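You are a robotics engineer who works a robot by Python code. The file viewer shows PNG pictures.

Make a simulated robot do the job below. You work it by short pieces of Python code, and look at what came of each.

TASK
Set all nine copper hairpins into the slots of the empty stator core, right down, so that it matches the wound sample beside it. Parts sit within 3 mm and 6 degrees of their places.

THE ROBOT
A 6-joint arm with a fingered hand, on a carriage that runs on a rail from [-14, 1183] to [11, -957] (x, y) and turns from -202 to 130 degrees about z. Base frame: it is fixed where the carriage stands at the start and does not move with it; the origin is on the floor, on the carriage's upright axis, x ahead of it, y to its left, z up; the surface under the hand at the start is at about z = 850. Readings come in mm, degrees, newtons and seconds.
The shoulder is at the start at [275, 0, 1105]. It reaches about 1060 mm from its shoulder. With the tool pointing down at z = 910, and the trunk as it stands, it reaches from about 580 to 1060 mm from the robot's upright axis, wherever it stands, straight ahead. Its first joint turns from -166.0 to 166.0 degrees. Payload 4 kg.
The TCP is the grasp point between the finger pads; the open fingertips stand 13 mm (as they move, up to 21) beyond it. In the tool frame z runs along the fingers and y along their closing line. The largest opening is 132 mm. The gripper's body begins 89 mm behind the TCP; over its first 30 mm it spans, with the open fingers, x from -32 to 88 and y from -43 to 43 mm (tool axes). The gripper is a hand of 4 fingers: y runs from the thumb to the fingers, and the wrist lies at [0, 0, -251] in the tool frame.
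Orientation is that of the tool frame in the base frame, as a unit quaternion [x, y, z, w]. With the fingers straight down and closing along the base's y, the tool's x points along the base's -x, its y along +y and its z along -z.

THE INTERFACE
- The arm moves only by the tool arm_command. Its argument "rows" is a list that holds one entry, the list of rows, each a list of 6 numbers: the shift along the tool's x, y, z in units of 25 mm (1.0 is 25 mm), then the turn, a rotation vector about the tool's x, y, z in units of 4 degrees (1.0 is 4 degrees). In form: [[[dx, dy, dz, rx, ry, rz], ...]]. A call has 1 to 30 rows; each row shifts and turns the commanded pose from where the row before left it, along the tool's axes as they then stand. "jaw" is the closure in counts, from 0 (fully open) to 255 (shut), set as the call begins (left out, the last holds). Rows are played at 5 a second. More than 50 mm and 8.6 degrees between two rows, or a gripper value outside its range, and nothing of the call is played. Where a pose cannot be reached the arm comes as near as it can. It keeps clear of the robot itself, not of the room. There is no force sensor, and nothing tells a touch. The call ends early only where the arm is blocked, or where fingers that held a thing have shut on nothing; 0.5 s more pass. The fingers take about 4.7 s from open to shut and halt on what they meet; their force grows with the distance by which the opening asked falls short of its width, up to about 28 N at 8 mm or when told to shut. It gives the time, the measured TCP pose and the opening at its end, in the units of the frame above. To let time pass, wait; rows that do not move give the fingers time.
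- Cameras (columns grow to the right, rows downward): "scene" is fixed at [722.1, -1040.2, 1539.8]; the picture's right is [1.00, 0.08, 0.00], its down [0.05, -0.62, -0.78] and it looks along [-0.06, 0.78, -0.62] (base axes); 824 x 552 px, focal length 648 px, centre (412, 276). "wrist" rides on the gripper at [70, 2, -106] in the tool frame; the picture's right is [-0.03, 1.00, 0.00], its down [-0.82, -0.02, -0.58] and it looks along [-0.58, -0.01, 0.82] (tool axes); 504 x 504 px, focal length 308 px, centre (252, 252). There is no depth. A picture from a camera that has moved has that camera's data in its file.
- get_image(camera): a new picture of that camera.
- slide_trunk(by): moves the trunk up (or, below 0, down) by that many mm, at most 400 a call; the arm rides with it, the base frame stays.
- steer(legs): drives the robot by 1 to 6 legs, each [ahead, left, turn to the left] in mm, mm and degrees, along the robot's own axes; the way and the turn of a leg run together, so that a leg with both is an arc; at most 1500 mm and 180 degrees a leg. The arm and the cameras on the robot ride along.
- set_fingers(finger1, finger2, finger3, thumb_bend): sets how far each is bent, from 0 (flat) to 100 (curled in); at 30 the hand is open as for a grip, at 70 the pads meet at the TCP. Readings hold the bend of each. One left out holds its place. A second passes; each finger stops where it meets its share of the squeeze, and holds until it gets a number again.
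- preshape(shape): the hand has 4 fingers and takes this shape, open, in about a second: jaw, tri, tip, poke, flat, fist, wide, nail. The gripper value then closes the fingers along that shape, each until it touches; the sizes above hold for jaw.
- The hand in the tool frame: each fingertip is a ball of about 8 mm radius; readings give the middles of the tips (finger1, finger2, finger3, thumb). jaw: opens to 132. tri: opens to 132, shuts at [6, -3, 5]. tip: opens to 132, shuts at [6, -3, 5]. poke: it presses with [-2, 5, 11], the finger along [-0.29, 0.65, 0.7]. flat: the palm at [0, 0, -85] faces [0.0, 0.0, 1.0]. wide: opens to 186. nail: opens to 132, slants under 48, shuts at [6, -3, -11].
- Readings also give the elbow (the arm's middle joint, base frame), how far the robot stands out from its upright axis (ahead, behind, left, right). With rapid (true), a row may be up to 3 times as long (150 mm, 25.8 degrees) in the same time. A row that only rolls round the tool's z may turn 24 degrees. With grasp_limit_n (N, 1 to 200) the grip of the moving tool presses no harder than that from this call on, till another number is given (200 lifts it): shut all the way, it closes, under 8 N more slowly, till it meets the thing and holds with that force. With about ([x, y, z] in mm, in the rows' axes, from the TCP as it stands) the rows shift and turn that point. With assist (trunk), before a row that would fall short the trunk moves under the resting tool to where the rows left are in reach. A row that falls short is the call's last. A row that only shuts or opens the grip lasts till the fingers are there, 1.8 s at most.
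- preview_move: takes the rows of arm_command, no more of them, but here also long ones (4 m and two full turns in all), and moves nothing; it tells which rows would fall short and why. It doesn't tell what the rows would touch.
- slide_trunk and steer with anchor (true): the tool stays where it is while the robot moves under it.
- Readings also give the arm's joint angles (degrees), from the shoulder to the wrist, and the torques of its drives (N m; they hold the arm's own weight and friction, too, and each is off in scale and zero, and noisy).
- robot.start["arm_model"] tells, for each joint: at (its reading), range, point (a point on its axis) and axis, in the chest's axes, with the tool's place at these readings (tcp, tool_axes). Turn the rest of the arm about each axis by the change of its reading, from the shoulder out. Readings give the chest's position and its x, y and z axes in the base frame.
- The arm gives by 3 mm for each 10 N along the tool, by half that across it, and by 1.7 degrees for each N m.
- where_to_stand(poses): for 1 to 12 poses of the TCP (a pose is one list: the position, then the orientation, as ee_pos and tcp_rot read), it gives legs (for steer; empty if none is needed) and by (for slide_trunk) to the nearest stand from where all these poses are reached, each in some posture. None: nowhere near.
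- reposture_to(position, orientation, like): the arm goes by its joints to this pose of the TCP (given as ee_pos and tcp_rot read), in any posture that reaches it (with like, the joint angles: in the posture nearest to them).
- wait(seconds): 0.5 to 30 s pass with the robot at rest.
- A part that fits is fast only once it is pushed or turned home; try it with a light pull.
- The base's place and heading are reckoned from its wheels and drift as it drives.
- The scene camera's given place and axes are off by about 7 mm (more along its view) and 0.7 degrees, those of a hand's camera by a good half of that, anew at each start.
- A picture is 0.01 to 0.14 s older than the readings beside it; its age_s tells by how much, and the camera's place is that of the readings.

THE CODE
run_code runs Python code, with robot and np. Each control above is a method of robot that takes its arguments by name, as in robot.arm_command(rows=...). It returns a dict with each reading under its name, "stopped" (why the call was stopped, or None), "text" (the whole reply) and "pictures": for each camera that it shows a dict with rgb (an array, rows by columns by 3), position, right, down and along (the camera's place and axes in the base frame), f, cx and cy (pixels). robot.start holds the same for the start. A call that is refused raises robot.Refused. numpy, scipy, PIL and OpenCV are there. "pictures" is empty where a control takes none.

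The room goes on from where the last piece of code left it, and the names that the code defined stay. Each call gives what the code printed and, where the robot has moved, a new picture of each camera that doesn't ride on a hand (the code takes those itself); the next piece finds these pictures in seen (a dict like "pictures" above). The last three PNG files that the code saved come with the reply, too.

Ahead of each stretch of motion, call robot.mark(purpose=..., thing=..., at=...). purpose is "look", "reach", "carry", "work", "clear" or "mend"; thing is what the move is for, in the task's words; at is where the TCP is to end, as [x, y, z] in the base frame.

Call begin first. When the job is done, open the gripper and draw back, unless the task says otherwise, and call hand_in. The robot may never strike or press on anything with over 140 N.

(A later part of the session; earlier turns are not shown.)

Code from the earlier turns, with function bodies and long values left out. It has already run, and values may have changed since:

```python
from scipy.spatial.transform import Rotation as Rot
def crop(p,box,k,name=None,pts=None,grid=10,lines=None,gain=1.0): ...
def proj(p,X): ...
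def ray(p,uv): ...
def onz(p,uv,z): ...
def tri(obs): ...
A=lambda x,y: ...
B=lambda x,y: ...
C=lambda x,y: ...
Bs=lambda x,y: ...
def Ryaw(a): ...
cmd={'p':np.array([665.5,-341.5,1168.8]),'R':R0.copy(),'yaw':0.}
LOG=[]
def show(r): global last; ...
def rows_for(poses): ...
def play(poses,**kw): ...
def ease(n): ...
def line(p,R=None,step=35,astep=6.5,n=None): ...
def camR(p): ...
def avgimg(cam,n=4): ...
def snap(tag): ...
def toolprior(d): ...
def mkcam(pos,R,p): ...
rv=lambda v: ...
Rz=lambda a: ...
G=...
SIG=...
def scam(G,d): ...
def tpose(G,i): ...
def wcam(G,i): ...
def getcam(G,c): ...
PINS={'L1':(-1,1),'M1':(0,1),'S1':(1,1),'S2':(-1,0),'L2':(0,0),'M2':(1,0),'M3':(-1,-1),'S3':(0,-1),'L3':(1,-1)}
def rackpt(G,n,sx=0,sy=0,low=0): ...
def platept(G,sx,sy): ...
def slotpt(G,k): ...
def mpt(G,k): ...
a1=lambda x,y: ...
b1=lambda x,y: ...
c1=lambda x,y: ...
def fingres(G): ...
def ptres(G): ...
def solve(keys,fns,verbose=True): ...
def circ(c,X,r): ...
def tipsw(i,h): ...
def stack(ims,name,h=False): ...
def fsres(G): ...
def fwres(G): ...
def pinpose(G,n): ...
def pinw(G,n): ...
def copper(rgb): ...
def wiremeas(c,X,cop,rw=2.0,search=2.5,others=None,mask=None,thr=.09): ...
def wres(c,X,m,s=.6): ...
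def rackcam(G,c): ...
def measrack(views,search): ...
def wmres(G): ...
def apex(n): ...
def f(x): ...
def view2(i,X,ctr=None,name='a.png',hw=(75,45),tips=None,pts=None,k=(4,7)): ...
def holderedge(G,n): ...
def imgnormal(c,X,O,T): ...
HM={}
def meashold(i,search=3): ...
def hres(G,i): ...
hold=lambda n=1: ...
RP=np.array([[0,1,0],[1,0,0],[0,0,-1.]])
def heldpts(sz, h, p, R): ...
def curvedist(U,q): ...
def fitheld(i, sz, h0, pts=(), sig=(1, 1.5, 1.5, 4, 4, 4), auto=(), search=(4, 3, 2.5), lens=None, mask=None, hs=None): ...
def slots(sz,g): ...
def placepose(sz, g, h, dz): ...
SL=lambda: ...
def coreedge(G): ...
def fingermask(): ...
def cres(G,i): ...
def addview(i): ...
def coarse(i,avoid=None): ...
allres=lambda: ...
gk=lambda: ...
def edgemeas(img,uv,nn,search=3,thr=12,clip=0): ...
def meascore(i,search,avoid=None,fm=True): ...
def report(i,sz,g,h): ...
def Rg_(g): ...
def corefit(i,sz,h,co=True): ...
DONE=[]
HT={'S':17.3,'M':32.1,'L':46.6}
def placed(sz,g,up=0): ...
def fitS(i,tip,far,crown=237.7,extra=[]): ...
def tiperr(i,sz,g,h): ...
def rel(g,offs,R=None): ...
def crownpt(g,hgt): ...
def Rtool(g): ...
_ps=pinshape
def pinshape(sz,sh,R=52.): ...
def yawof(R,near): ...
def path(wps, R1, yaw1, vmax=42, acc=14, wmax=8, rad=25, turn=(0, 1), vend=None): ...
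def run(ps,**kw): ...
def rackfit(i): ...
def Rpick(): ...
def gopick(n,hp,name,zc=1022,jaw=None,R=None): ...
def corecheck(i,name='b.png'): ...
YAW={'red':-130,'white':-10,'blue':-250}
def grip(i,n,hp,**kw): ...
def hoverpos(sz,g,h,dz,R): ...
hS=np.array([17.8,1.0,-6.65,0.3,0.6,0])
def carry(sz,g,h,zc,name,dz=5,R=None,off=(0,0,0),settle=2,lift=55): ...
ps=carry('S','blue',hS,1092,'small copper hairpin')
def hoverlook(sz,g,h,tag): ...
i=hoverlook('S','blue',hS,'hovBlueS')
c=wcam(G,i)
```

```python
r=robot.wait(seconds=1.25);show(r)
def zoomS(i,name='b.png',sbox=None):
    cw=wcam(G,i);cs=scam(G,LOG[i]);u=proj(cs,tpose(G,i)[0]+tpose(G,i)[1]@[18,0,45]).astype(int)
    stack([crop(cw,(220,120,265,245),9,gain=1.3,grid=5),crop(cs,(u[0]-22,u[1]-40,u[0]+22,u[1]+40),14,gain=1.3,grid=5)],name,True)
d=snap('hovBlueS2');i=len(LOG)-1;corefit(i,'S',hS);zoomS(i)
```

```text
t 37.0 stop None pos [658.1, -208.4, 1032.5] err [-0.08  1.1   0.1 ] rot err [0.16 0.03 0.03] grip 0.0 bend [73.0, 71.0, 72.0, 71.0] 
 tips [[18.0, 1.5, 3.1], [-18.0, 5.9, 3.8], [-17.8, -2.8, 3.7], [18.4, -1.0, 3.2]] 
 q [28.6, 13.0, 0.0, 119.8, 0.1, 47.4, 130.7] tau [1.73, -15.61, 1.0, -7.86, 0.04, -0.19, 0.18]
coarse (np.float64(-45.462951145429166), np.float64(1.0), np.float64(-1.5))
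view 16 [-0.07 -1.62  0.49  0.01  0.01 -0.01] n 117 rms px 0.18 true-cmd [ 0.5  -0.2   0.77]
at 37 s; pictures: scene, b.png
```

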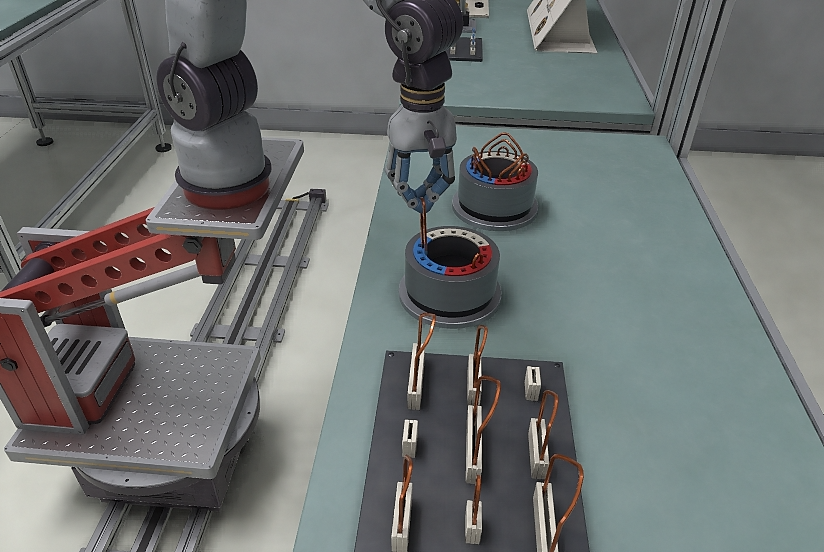

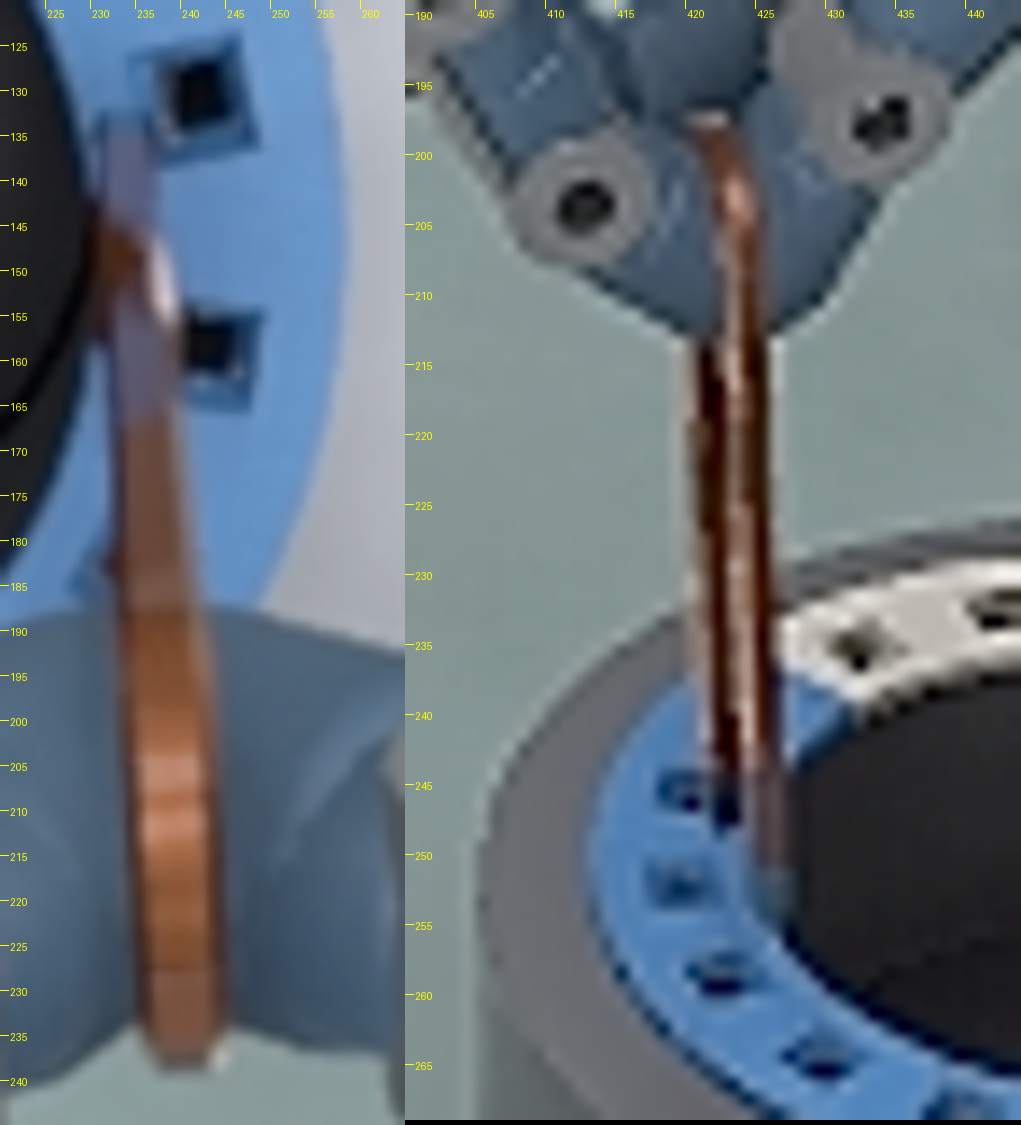

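```python
h=fitheld(i,'S',np.array([17.8,1.2,-7.5,3,0,0.]),[('w',-1,(233.9,135.2),np.array([.4,.8])),('w',slice(60,72),(238.8,205),.5),('w',56,(240.1,233.5),np.array([.5,1.5])),('s',-1,(426.2,253.5),np.array([.5,1.5])),('s',0,(422.7,247.3),np.array([.5,1])),('s',slice(0,55),(421.5,225),.5),('s',slice(65,121),(424.8,225),.5),('s',58,(421.7,198.3),1)],sig=(.7,1,1,4,4,4))
report(i,'S','blue',h)
def correct(i,sz,g,h,dz,n=4,rot=True,settle=1):
    p0,R0_=tpose(G,i)
    if rot:p,R=placepose(sz,g,h,dz)
    else:R=R0_;p=hoverpos(sz,g,h,dz,R)
    ps=line(cmd['p']+p-p0,R@R0_.T@cmd['R'],n=n);return play(ps+[ps[-1]]*settle)
r=correct(i,'S','blue',h,2.5)
i=hoverlook('S','blue',h,'hovBlueS3')
```

```text
held [17.63  1.77 -8.39  3.48  0.44  0.42] +- [0.57 0.15 0.83 0.2  0.43 1.1 ] {} res [-0.41 -0.06  0.08 -0.   -0.15 -0.26 -0.94  0.44 -0.31  0.29 -0.08  0.    0.54 -0.02 -0.31  0.44]
tips-slots (radial,tang,up): [-4.87 -0.27  7.59] [-4.73 -0.27  7.67] rot [ 0.29  3.46 -0.43]
t 38.2 stop None pos [659.2, -210.0, 1027.3] err [ 0.56  0.09 -0.15] rot err [-0.18 -0.34 -0.3 ] grip 0.0 bend [73.0, 71.0, 72.0, 71.0] 
 tips [[18.0, 1.5, 3.1], [-18.0, 5.9, 3.8], [-17.8, -2.8, 3.7], [18.4, -1.0, 3.2]] 
 q [27.3, 14.7, 0.0, 118.4, -3.1, 49.3, 133.9] tau [1.31, -15.89, 0.98, -7.78, 0.04, -0.22, 0.19]
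coarse (np.float64(-41.661485261583564), np.float64(0.0), np.float64(-1.0))
view 17 [-0.47 -1.61  0.63 -0.    0.04  0.05] n 115 rms px 0.15 true-cmd [ 0.6  -0.5   0.41]
tips-slots (radial,tang,up): [-0.23  0.83  2.2 ] [-0.18  0.82  2.3 ] rot [ 0.34  0.17 -0.17]
at 38 s; pictures: scene, a.png
```

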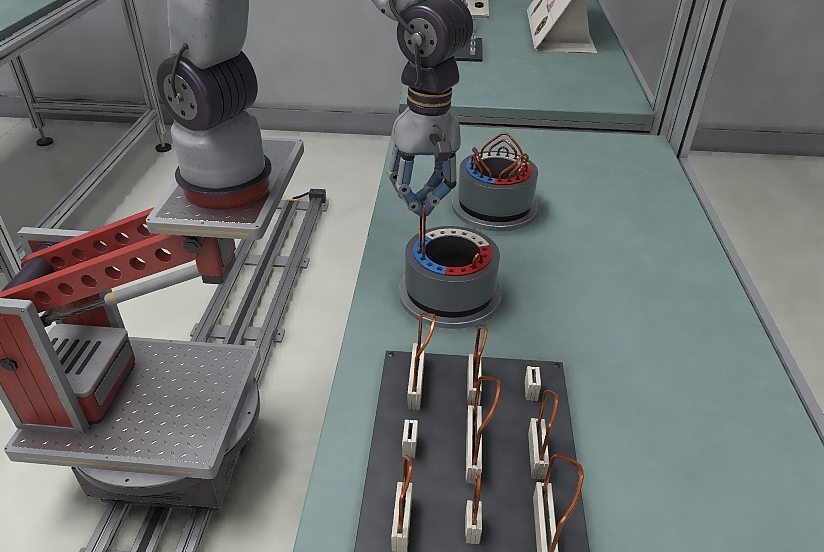

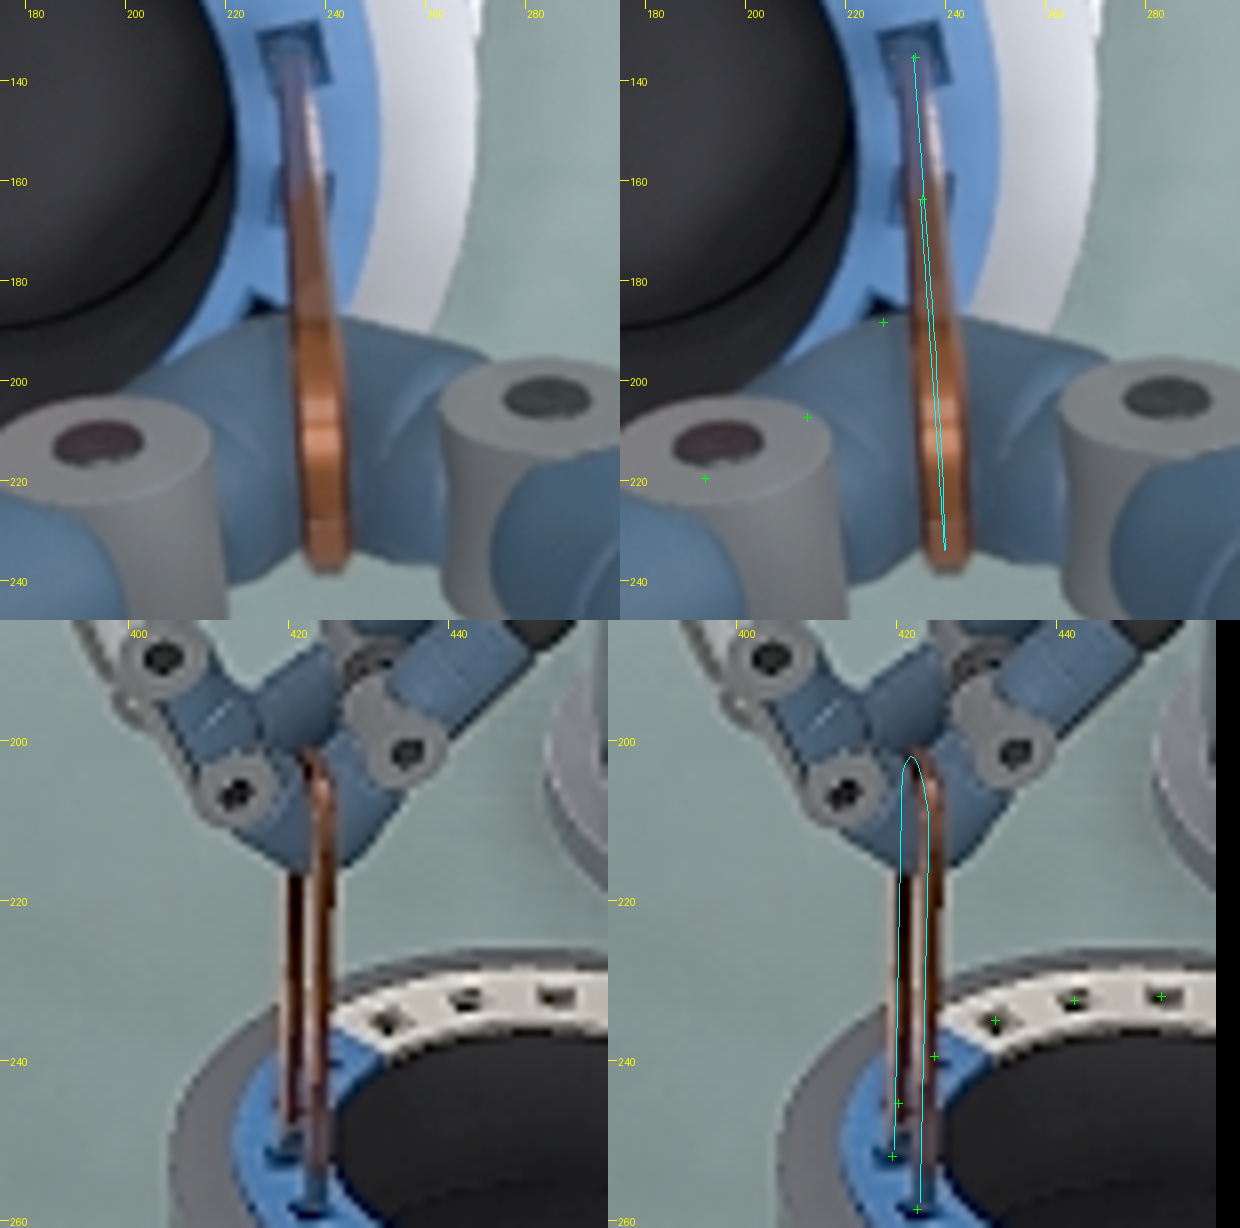

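```python
def enter(i,sz,g,h,depth=15):
    e=Rg_(g).T@tiperr(i,sz,g,h);zs=[];z=e[2];st=1.5
    while z>-depth:
        z=max(-depth,z-st);zs.append(z);st=2.2 if z>-4 else st+1.2
    return play(rel(g,[[-e[0]*f,-e[1]*f,z-e[2]] for z in zs for f in [min(1,(e[2]-z)/max(1.5,e[2]-1))]]))
def inlook(sz,g,h,tag):
    d=snap(tag);i=len(LOG)-1;corefit(i,sz,h);report(i,sz,g,h)
    X=heldpts(sz,h,*tpose(G,i));view2(i,X,ctr=X[[42,-42]].mean(0),hw=(75,40) if sz=='S' else (100,43),k=(4,7) if sz=='S' else (3,7),pts=SL());return i
r=enter(i,'S','blue',h);i=inlook('S','blue',h,'inBlueS')
```

```text
t 40.0 stop None pos [657.9, -209.6, 1010.3] err [-0.26 -0.21  0.1 ] rot err [-0.18 -0.34 -0.21] grip 0.0 bend [73.0, 71.0, 72.0, 71.0] 
 tips [[18.0, 1.5, 3.1], [-18.0, 5.9, 3.8], [-17.8, -2.8, 3.7], [18.4, -1.0, 3.2]] 
 q [27.3, 16.0, 0.0, 119.6, -3.3, 46.8, 134.1] tau [1.66, -16.36, 0.89, -7.27, 0.04, -0.24, 0.19]
coarse (np.float64(-39.54076300728899), np.float64(1.5), np.float64(-0.5))
view 18 [ 0.42 -1.54  1.32  0.01 -0.04  0.07] n 109 rms px 0.13 true-cmd [ 0.56 -0.81  1.15]
tips-slots (radial,tang,up): [  0.09   0.31 -14.31] [  0.13   0.3  -14.2 ] rot [ 0.37  0.19 -0.12]
at 40 s; pictures: scene, a.png
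```

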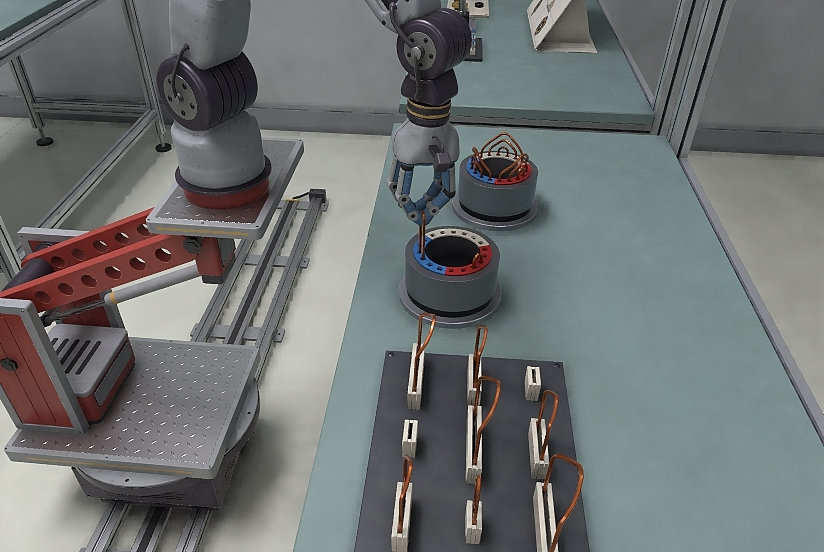

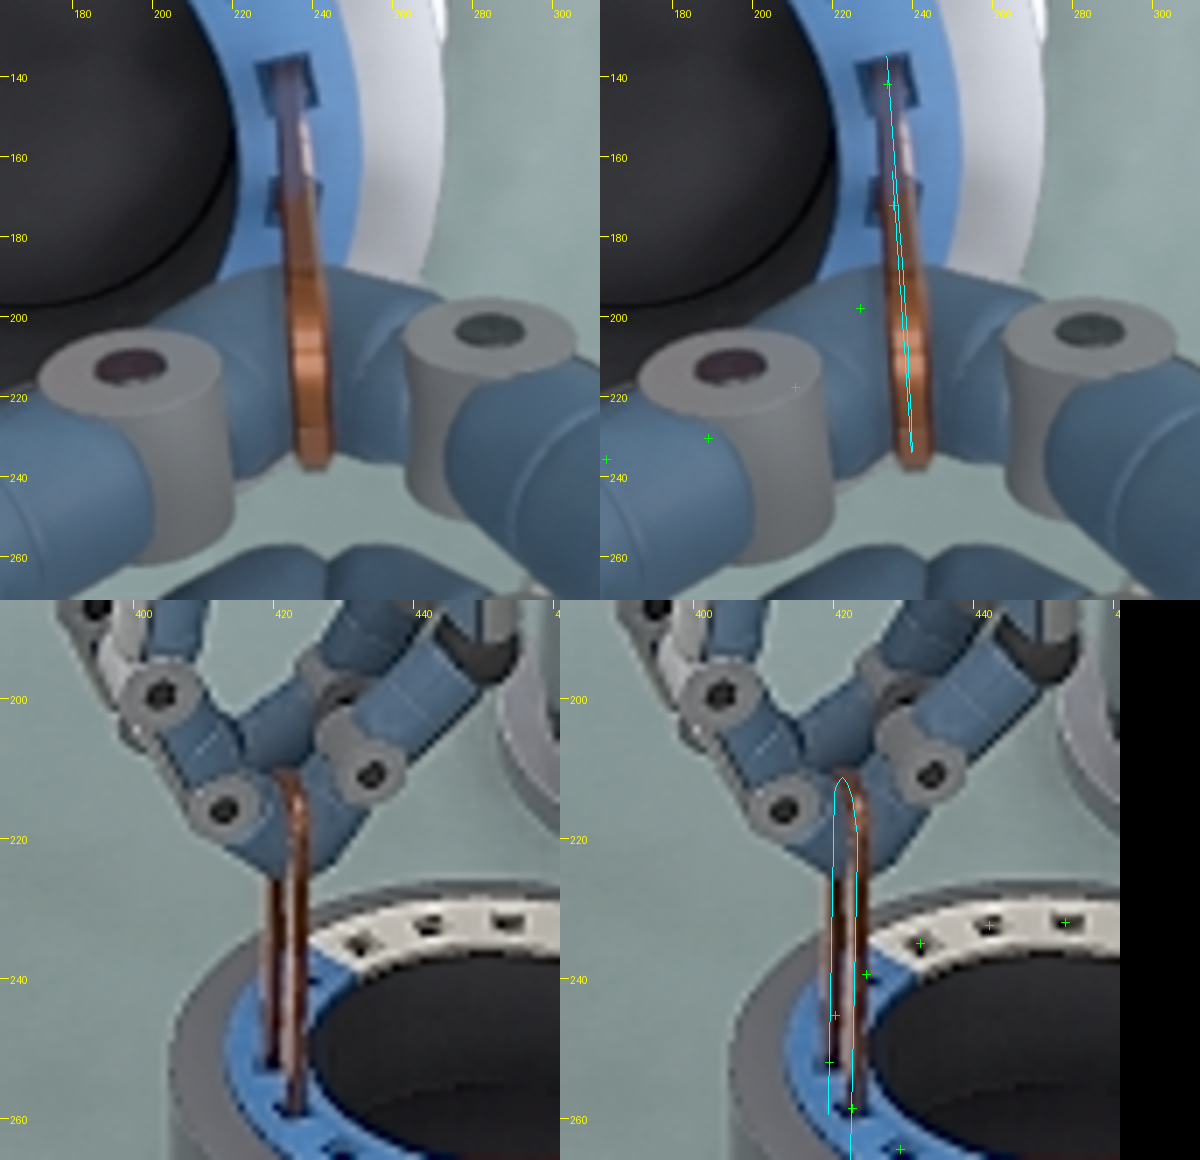

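```python
def lower(i,sz,g,h,ztcp,R=None,n=7):
    p0,R0_=tpose(G,i);R=R0_ if R is None else R
    X=placed(sz,g);p=X[len(X)//2]-R@h[:3];p[2]=ztcp
    return play(line(cmd['p']+p-p0,R@R0_.T@cmd['R'],n=n))
def release(sz,g,h,name,jaw=222,up=2):
    robot.mark(purpose='clear',thing=name,at=(cmd['p']+[0,0,up]).tolist())
    r=play(rel(g,[[0,0,up*f] for f in(.2,.5,.8,1)]),jaw=jaw)
    d=snap('rel'+g+sz);i=len(LOG)-1;DONE.append((sz,g));corefit(i,sz,h)
    X=placed(sz,g);view2(i,X,hw=(75,40) if sz=='S' else (100,43),k=(4,7) if sz=='S' else (3,7),pts=SL());return i
r=lower(i,'S','blue',h,955.3)
assert not r['stopped']
i=release('S','blue',h,'small copper hairpin')
```

```text
t 41.8 stop None pos [659.7, -208.7, 954.0] err [ 1.04  0.81 -0.15] rot err [-0.02 -0.31 -0.31] grip 0.0 bend [73.0, 71.0, 72.0, 71.0] 
 tips [[17.8, -0.6, 3.1], [-18.0, 5.9, 3.8], [-17.8, -2.8, 3.7], [18.4, -1.0, 3.2]] 
 q [27.2, 21.7, 0.0, 122.1, -3.8, 38.7, 134.9] tau [1.32, -17.92, 1.03, -6.94, 0.02, -0.22, 0.21]
t 43.7 stop None pos [660.1, -209.8, 955.3] err [ 1.44 -0.29 -0.85] rot err [-0.18 -0.34 -0.21] grip 16.4 bend [65.0, 65.0, 64.0, 65.0] 
 tips [[18.0, 16.2, 4.0], [-18.1, 17.3, 5.4], [-17.9, -16.4, 6.2], [18.3, -17.1, 5.7]] 
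 q [27.2, 21.4, 0.0, 122.0, -3.8, 38.9, 134.8] tau [1.6, -17.6, 1.0, -6.86, 0.02, -0.1, 0.22]
coarse (np.float64(-33.378437246540095), np.float64(-1.0), np.float64(0.5))
view 19 [-0.37 -1.05  0.29  0.02 -0.04  0.03] n 58 rms px 0.3 true-cmd [ 1.17 -0.69  0.72]
at 44 s; pictures: scene, a.png
```

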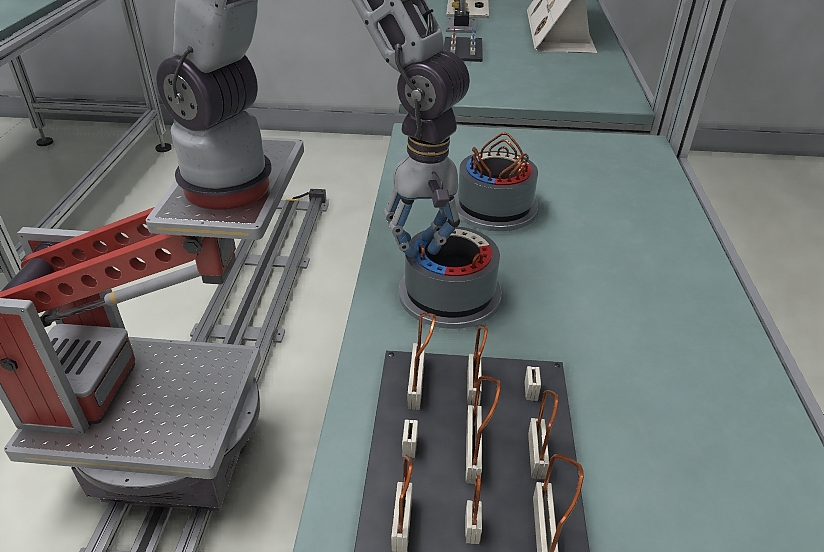

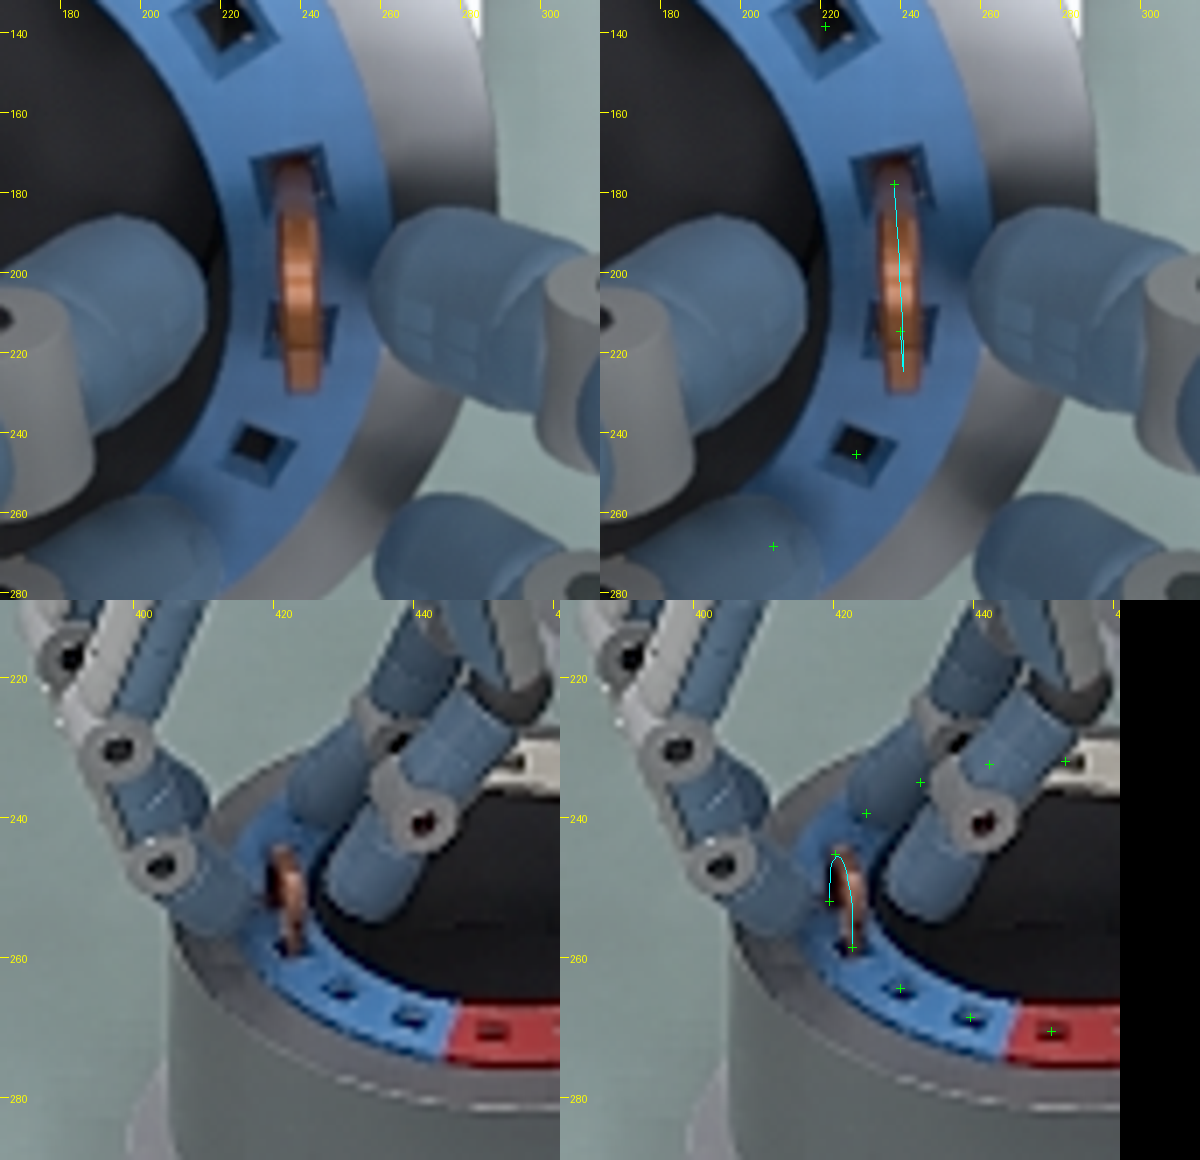

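```python
i=gopick('S3',[18,0.3,-6.3],'small copper hairpin')
c=scam(G,LOG[i]);stack([crop(c,(405,215,502,285),7,gain=1.2),crop(c,(458,125,540,195),8,gain=1.2)],'b.png',True)
```

```text
26 would fall short: row 22, 23 (row 22: the arm is stretched; 
Traceback (most recent call last):
  File "code33", line 2, in <module>
    i=gopick('S3',[18,0.3,-6.3],'small copper hairpin')
  File "code26", line 43, in gopick
    t=robot.preview_move(rows=[rows_for(ps[:30])])['text'];print(len(ps),t[:60]);assert t.startswith('every')
                                                                                        ~~~~~~~~~~~~^^^^^^^^^
AssertionError
at 44 s; pictures: scene
```

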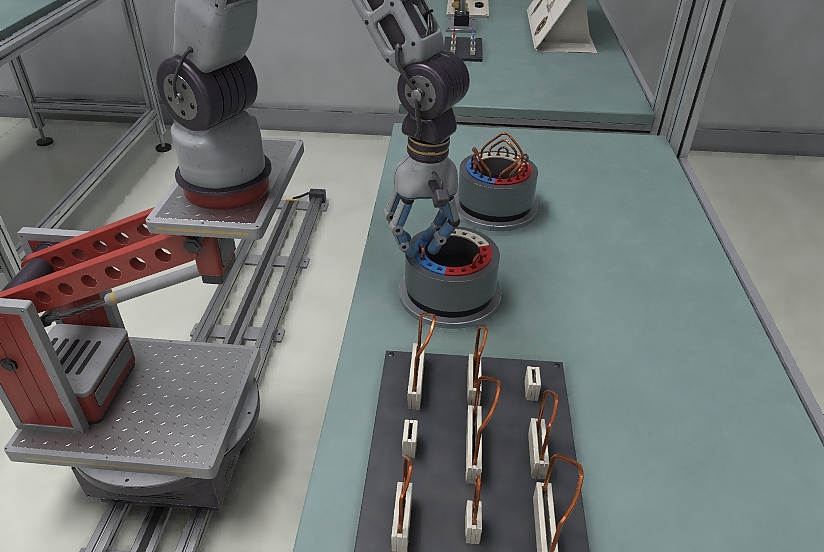

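```python
q=lambda R:Rot.from_matrix(R).as_quat().tolist()
poses=[[857,-636,1110]+q(Rpick()),[757,-655,1095]+q(Rpick()),[660,-226,955]+q(Rtool('blue')),[660,-226,1100]+q(Rtool('blue')),[738,-160,955]+q(Rtool('white'))]
print(robot.where_to_stand(poses=poses)['text'])
robot.mark(purpose='clear',thing='small copper hairpin',at=[659,-210,1025])
r=play(line(np.r_[cmd['p'][:2],1025],Rtool('blue'),n=4))
pre=r
robot.mark(purpose='reach',thing='small copper hairpin',at=[757,-655,948])
r=robot.steer(legs=[[0,-220,0]]);print(r['text']);last=r
d=snap('steered');i=len(LOG)-1
c=wcam(G,i);crop(c,(0,0,504,504),2,'b.png',pts=np.r_[proj(c,SL()),np.concatenate([proj(c,holderedge(G,n)[0]) for n in PINS])],grid=50)
```

```text
legs: [[5.1, -438.7, 0.0]]
by: 0.0
t 44.9 stop None pos [657.4, -209.8, 1024.9] err [-1.26 -0.29 -0.1 ] rot err [-0.13 -0.19 -0.2 ] grip 16.8 bend [65.0, 65.0, 65.0, 65.0] 
 tips [[18.0, 16.2, 4.0], [-18.1, 17.3, 5.4], [-18.4, -16.3, 4.4], [18.3, -17.1, 5.7]] 
 q [28.6, 13.3, 0.0, 120.6, -0.1, 45.9, 130.9] tau [1.9, -14.77, 0.93, -7.58, 0.15, -0.28, 0.15]
time: 46.8
ee_pos: [660.4, -431.4, 1025.7]
tcp_rot: [0.821, -0.57, 0.001, -0.001]
grip_width: 16.8
shape: tip
bend: [65.0, 65.0, 65.0, 65.0]
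fingertips: [[18.0, 16.2, 4.0], [-18.1, 17.3, 5.4], [-18.4, -16.3, 4.4], [18.3, -17.1, 5.7]]
joint angles: [28.7, 13.5, 0.0, 120.5, 0.0, 45.9, 130.8]
joint torques: [1.41, -15.69, 0.79, -7.52, 0.01, -0.26, 0.25]
elbow: [399.1, -287.4, 1508.2]
trunk travel left (down, up): [-421.0, 207.0]
robot x, y, heading: [1.3, -222.4, 0.1]
stands out: [722.0, 300.0, 1636.0, 966.0]
chest position: [278.1, -222.1, 1105.3]
chest axes: [[1.0, 0.0, 0.0], [0.0, 1.0, 0.0], [0.0, 0.0, 1.0]]
at 47 s; pictures: scene, b.png
```

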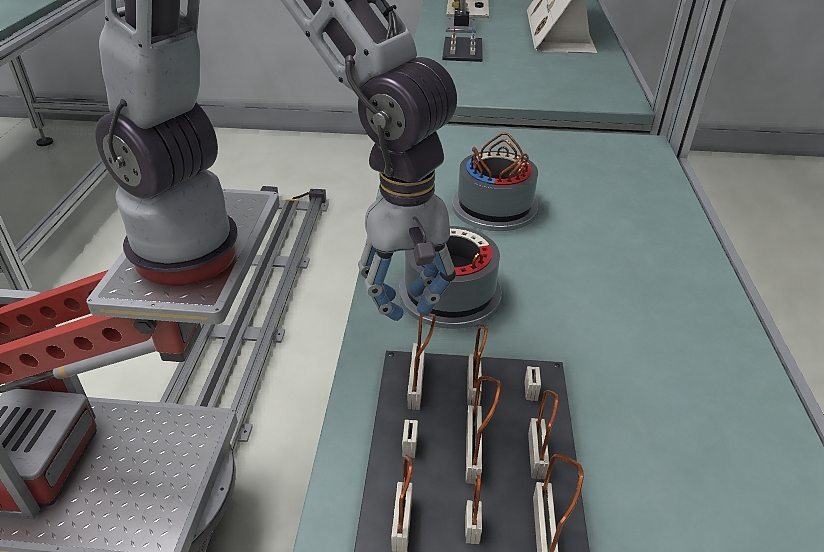

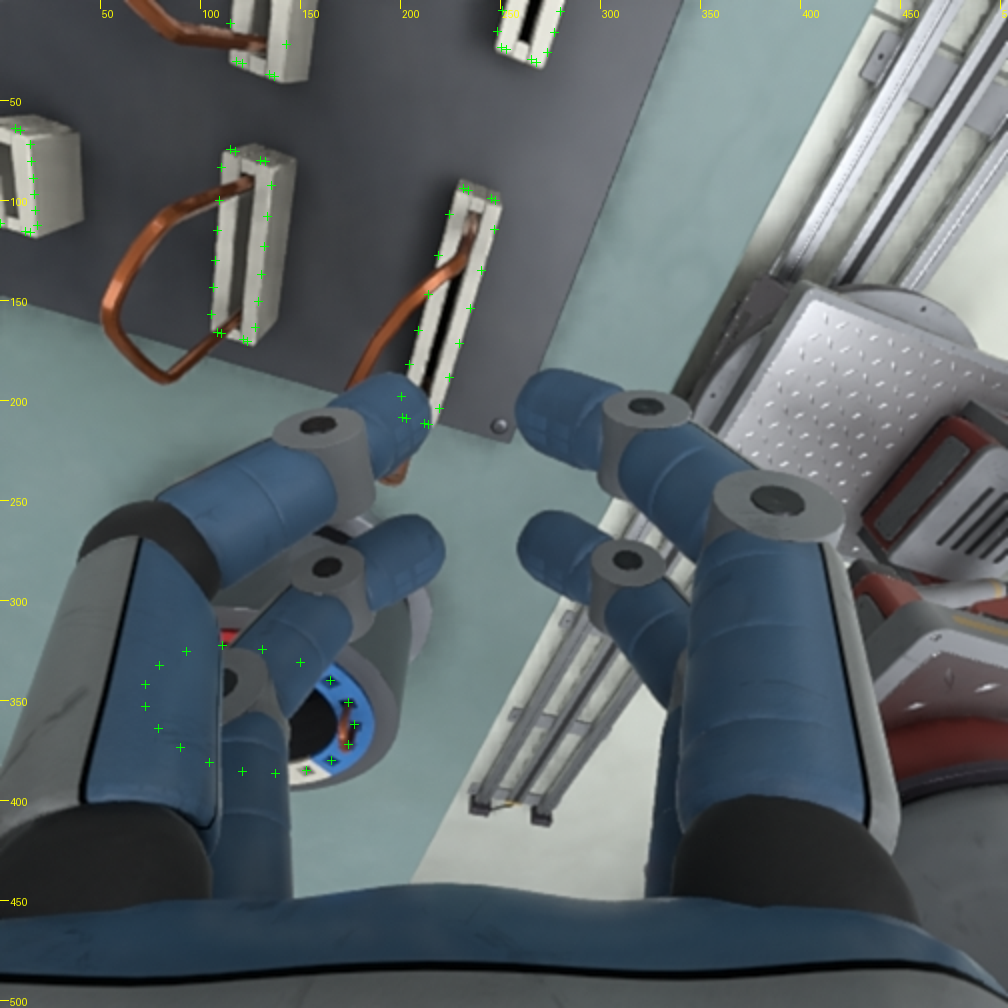

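```python
cmd['p']=cmd['p']+[2.8,-222.3,0];LOG[i]['cp']=cmd['p'].copy()
rackfit(i);print(tpose(G,i)[0],Rot.from_matrix(tpose(G,i)[1]@cmd['R'].T).as_rotvec(degrees=True))
cmd['p'][:2]=tpose(G,i)[0][:2]
def prev(ws):
    ps=[]
    y0=yawof(cmd['R'],-130);p0=cmd['p']
    for p,y in ws:
        for t in (1/3,2/3,1):ps.append((p0+(np.array(p)-p0)*t,Ryaw(y0+(y-y0)*t)))
        p0=np.array(p,float);y0=y
    return robot.preview_move(rows=[rows_for(ps)])['text']
print(prev([([857,-640,1110],-90),([857,-640,960],-90),([738,-160,1100],-10),([738,-160,955],-10),([660,-226,1100],-250),([660,-226,955],-250),([695,-215,1040],-250)]))
i=gopick('S3',[18,0.3,-6.3],'small copper hairpin',zc=1027)
c=scam(G,LOG[i]);stack([crop(c,(405,215,502,285),7,gain=1.2),crop(c,(458,125,540,195),8,gain=1.2)],'b.png',True)
```

```text
view 20 [ 0.42 -1.04 -0.43 -0.05  0.04  0.04] n 55 true-cmd [-1.23  0.16 -0.27]
[ 660.24 -431.66 1024.73] [-0.08 -0.1  -0.2 ]
every row is in reach
fingertips at the last pose, as now bent (base frame): [[687.0, -237.0, 1034.0], [674.0, -203.0, 1034.0], [705.0, -192.0, 1034.0], [718.0, -226.0, 1033.0]]
24 every row is in reach
fingertips at the last pose, as now be
t 52.0 stop None pos [755.6, -656.6, 948.2] err [-1.1  -2.55  0.18] rot err [ 0.08  0.08 -0.6 ] grip 16.8 bend [65.0, 65.0, 65.0, 65.0] 
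 tips [[18.0, 16.2, 4.0], [-18.1, 17.3, 5.4], [-18.4, -16.3, 4.4], [18.3, -17.1, 5.7]] 
 q [42.2, 42.9, 0.0, 83.1, 0.0, 54.1, -42.3] tau [1.44, -27.15, 0.91, -7.88, 0.12, -0.22, 0.21]
view 21 [-0.22  0.73  0.15  0.02 -0.03 -0.01] n 49 true-cmd [-1.51 -1.25  0.48]
apex in tool [19.26  1.63 -5.79]
at 52 s; pictures: scene, a.png, b.png
```

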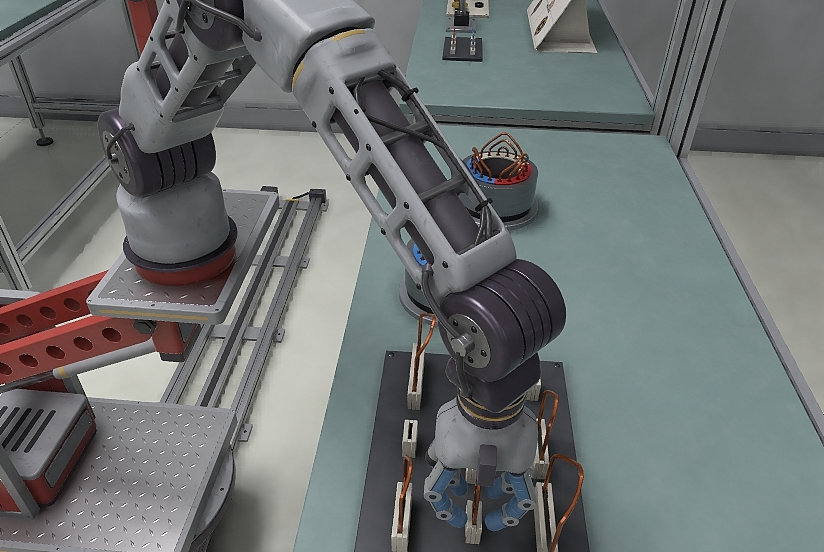

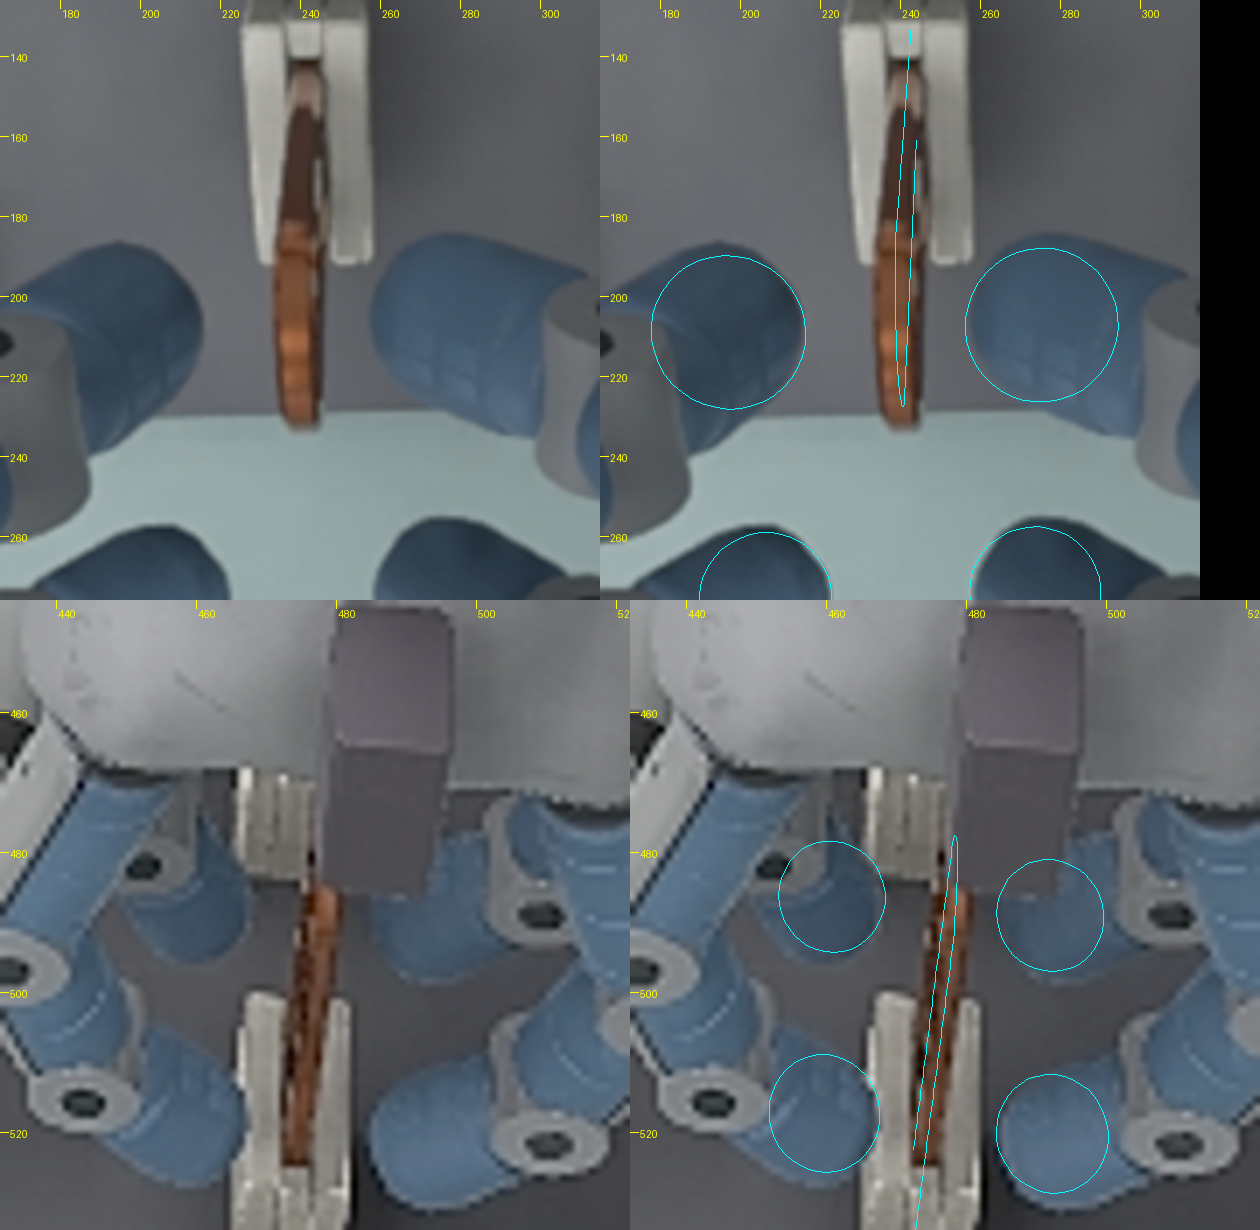

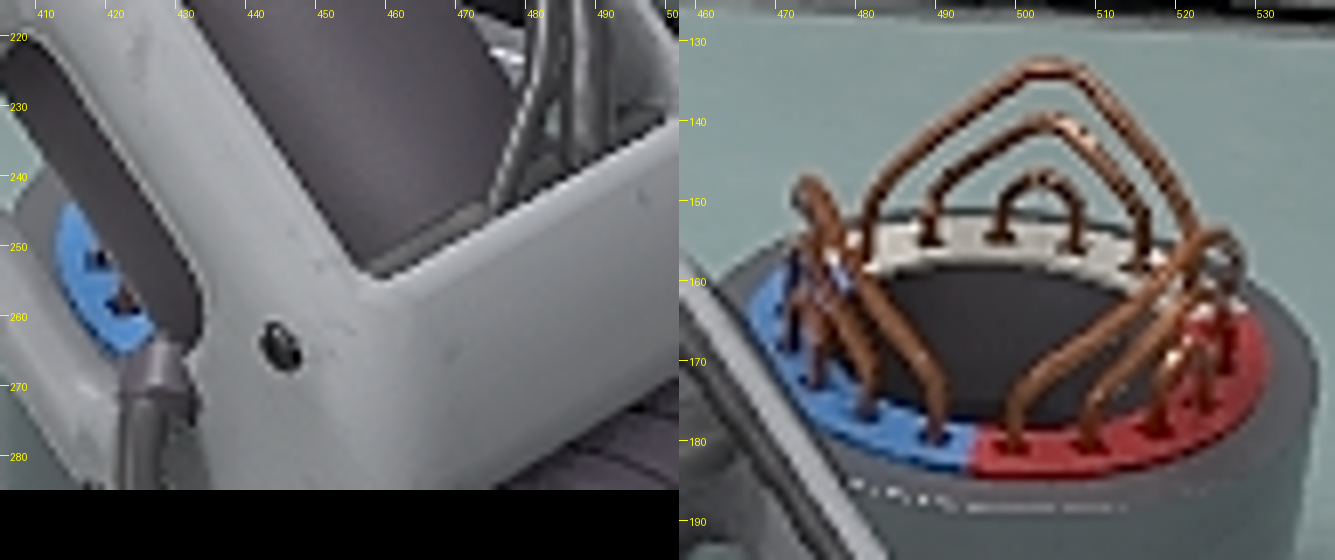

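```python
cmd['p']=cmd['p']+[-.8,-.8,0];cmd['R']=Rz(-.3)@cmd['R']
def grip(i,n,hp,**kw):
    p,R=tpose(G,i);e=apex(n)-(p+R@np.array(hp,float))
    ps=line(cmd['p']+e*.8,n=1);r=play(ps*7,jaw=255,**kw);return r
grip(i,'S3',[18,.5,-6.3])
r=run(carry('S','white',hS,1092,'small copper hairpin',settle=3))
d=snap('hovWhiteS');i=len(LOG)-1;corefit(i,'S',hS);report(i,'S','white',hS);zoomS(i)
```

```text
t 53.5 stop None pos [757.2, -655.4, 947.7] err [ 0.39 -1.56  0.09] rot err [ 0.08  0.08 -0.3 ] grip 0.0 bend [70.0, 71.0, 70.0, 70.0] 
 tips [[17.9, 6.6, 6.2], [-17.9, 4.9, 4.9], [-17.8, -7.0, 4.7], [18.8, -5.9, 6.2]] 
 q [42.0, 43.0, 0.0, 83.1, 0.0, 54.0, -42.2] tau [1.58, -26.74, 0.97, -8.35, 0.07, -0.12, 0.2]
30 every row is in reach
t 59.8 stop None pos [737.8, -163.0, 1032.1] err [-1.23 -0.82 -0.3 ] rot err [ 0.1  -0.24 -0.17] grip 0.3 bend [71.0, 71.0, 71.0, 69.0] 
 tips [[17.9, 5.7, 5.1], [-18.2, 5.8, 3.9], [-17.8, -7.0, 4.7], [18.6, -7.6, 4.9]] 
 q [-7.5, 16.0, 0.0, 115.5, -0.1, 48.3, -72.9] tau [1.36, -16.82, 0.85, -7.67, 0.01, -0.16, 0.24]
coarse (np.float64(-52.58787083311543), np.float64(0.0), np.float64(-0.5))
view 22 [-0.18 -0.17  0.92 -0.04  0.    0.01] n 104 rms px 0.15 true-cmd [-1.24 -0.82  0.36]
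tips-slots (radial,tang,up): [-0.96  0.72  5.23] [-0.9   0.72  5.34] rot [ 0.36  0.29 -0.19]
at 60 s; pictures: scene, b.png
```

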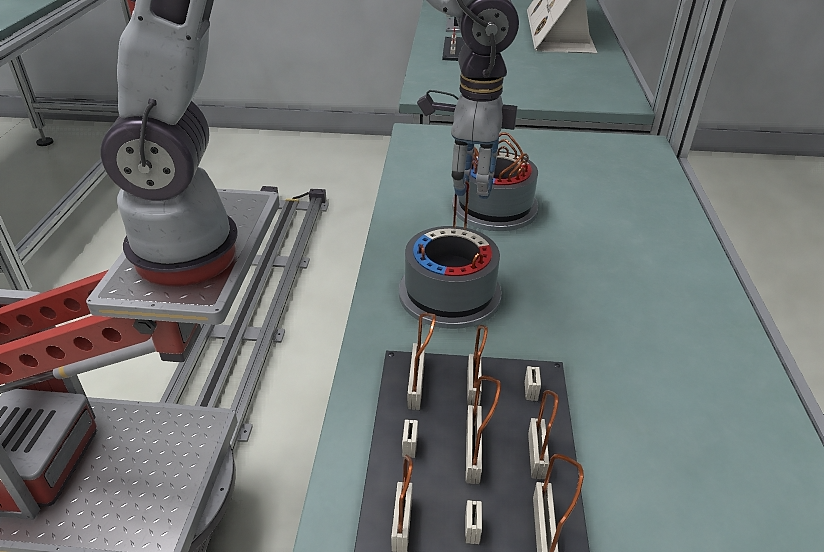

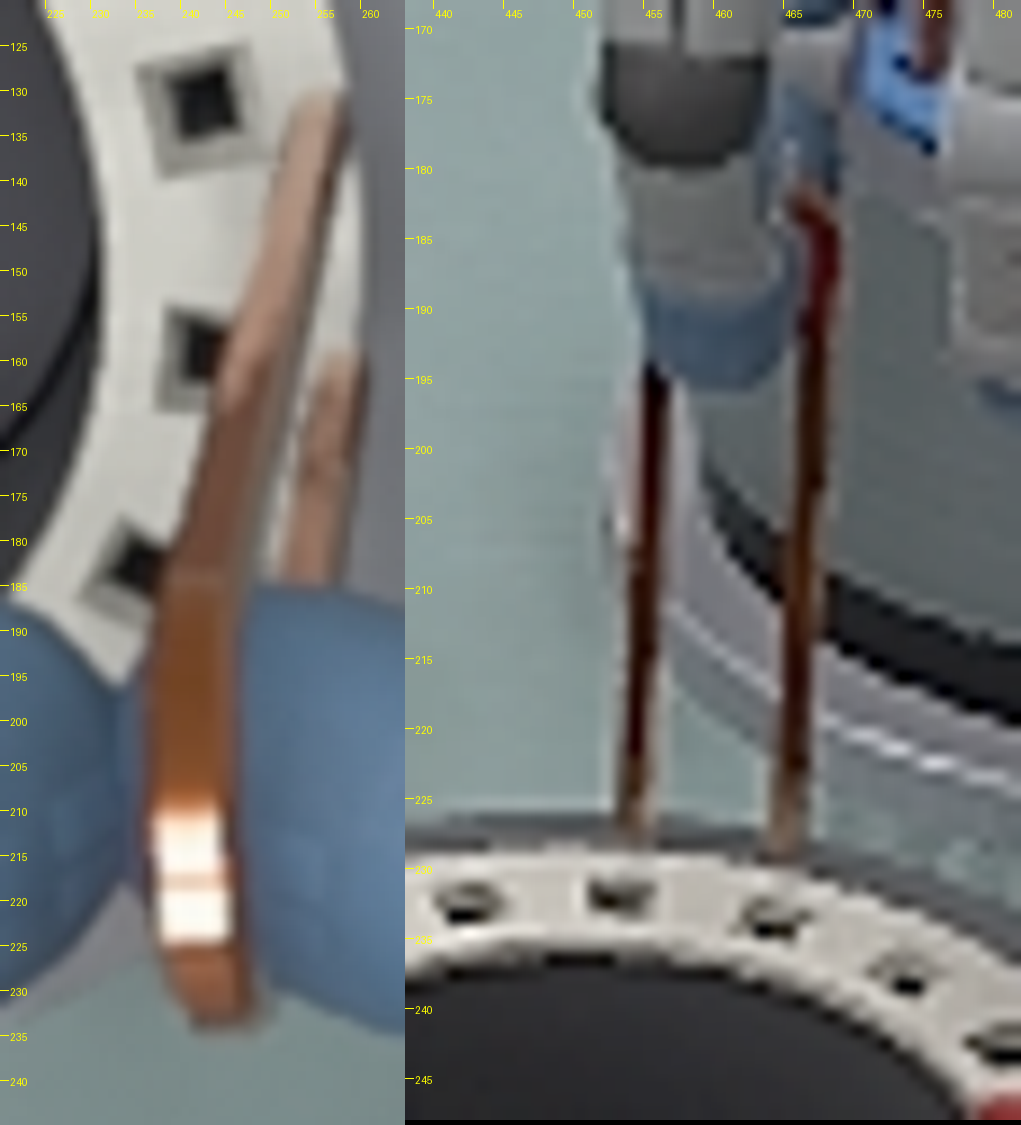

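```python
h=fitheld(i,'S',np.array([17.8,2,-6,-4,0,0.]),[('w',-1,(255.6,133),np.array([.4,.8])),('w',0,(257.8,161.7),np.array([.4,.8])),('w',slice(60,72),(241.4,205),.5),('w',56,(243.6,229.3),np.array([.5,1.5])),('s',-1,(454.1,227.5),np.array([.5,1])),('s',0,(465.2,228.5),np.array([.5,1])),('s',slice(0,55),(467,200),.5),('s',slice(65,121),(455.6,200),.5)],sig=(.7,1,1,4,4,4))
report(i,'S','white',h)
r=correct(i,'S','white',h,3,n=5,settle=2)
i=hoverlook('S','white',h,'hovWhiteS2')
```

```text
held [17.7   2.51 -5.55 -4.73  0.38 -3.14] +- [0.48 0.15 0.71 0.15 0.35 0.93] {} res [ 0.32  0.28 -0.39  0.01  0.33  0.01  0.26 -0.02  0.07 -0.5  -0.38 -0.15  0.17  0.01  0.09  0.  ]
tips-slots (radial,tang,up): [9.26 0.44 4.5 ] [8.33 0.41 4.5 ] rot [ 0.13 -4.74  2.96]
t 61.5 stop None pos [738.1, -165.0, 1031.1] err [-0.41 -0.48 -0.43] rot err [ 0.21 -0.51  0.15] grip 0.5 bend [71.0, 71.0, 71.0, 69.0] 
 tips [[17.9, 5.7, 5.1], [-18.2, 5.8, 3.9], [-17.8, -7.0, 4.7], [18.6, -7.6, 4.9]] 
 q [-9.6, 16.6, 0.0, 114.7, -5.7, 50.0, -64.5] tau [2.1, -16.81, 0.92, -7.82, 0.08, -0.11, 0.14]
coarse (np.float64(-52.920145340327466), np.float64(-0.5), np.float64(-1.0))
view 23 [-0.8  -0.33  1.06 -0.03  0.06  0.03] n 104 rms px 0.24 true-cmd [-1.3  -0.28  0.84]
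tips-slots (radial,tang,up): [ 0.85 -0.02  3.48] [ 0.76 -0.03  3.44] rot [-0.12 -0.24  0.31]
at 62 s; pictures: scene, a.png
```

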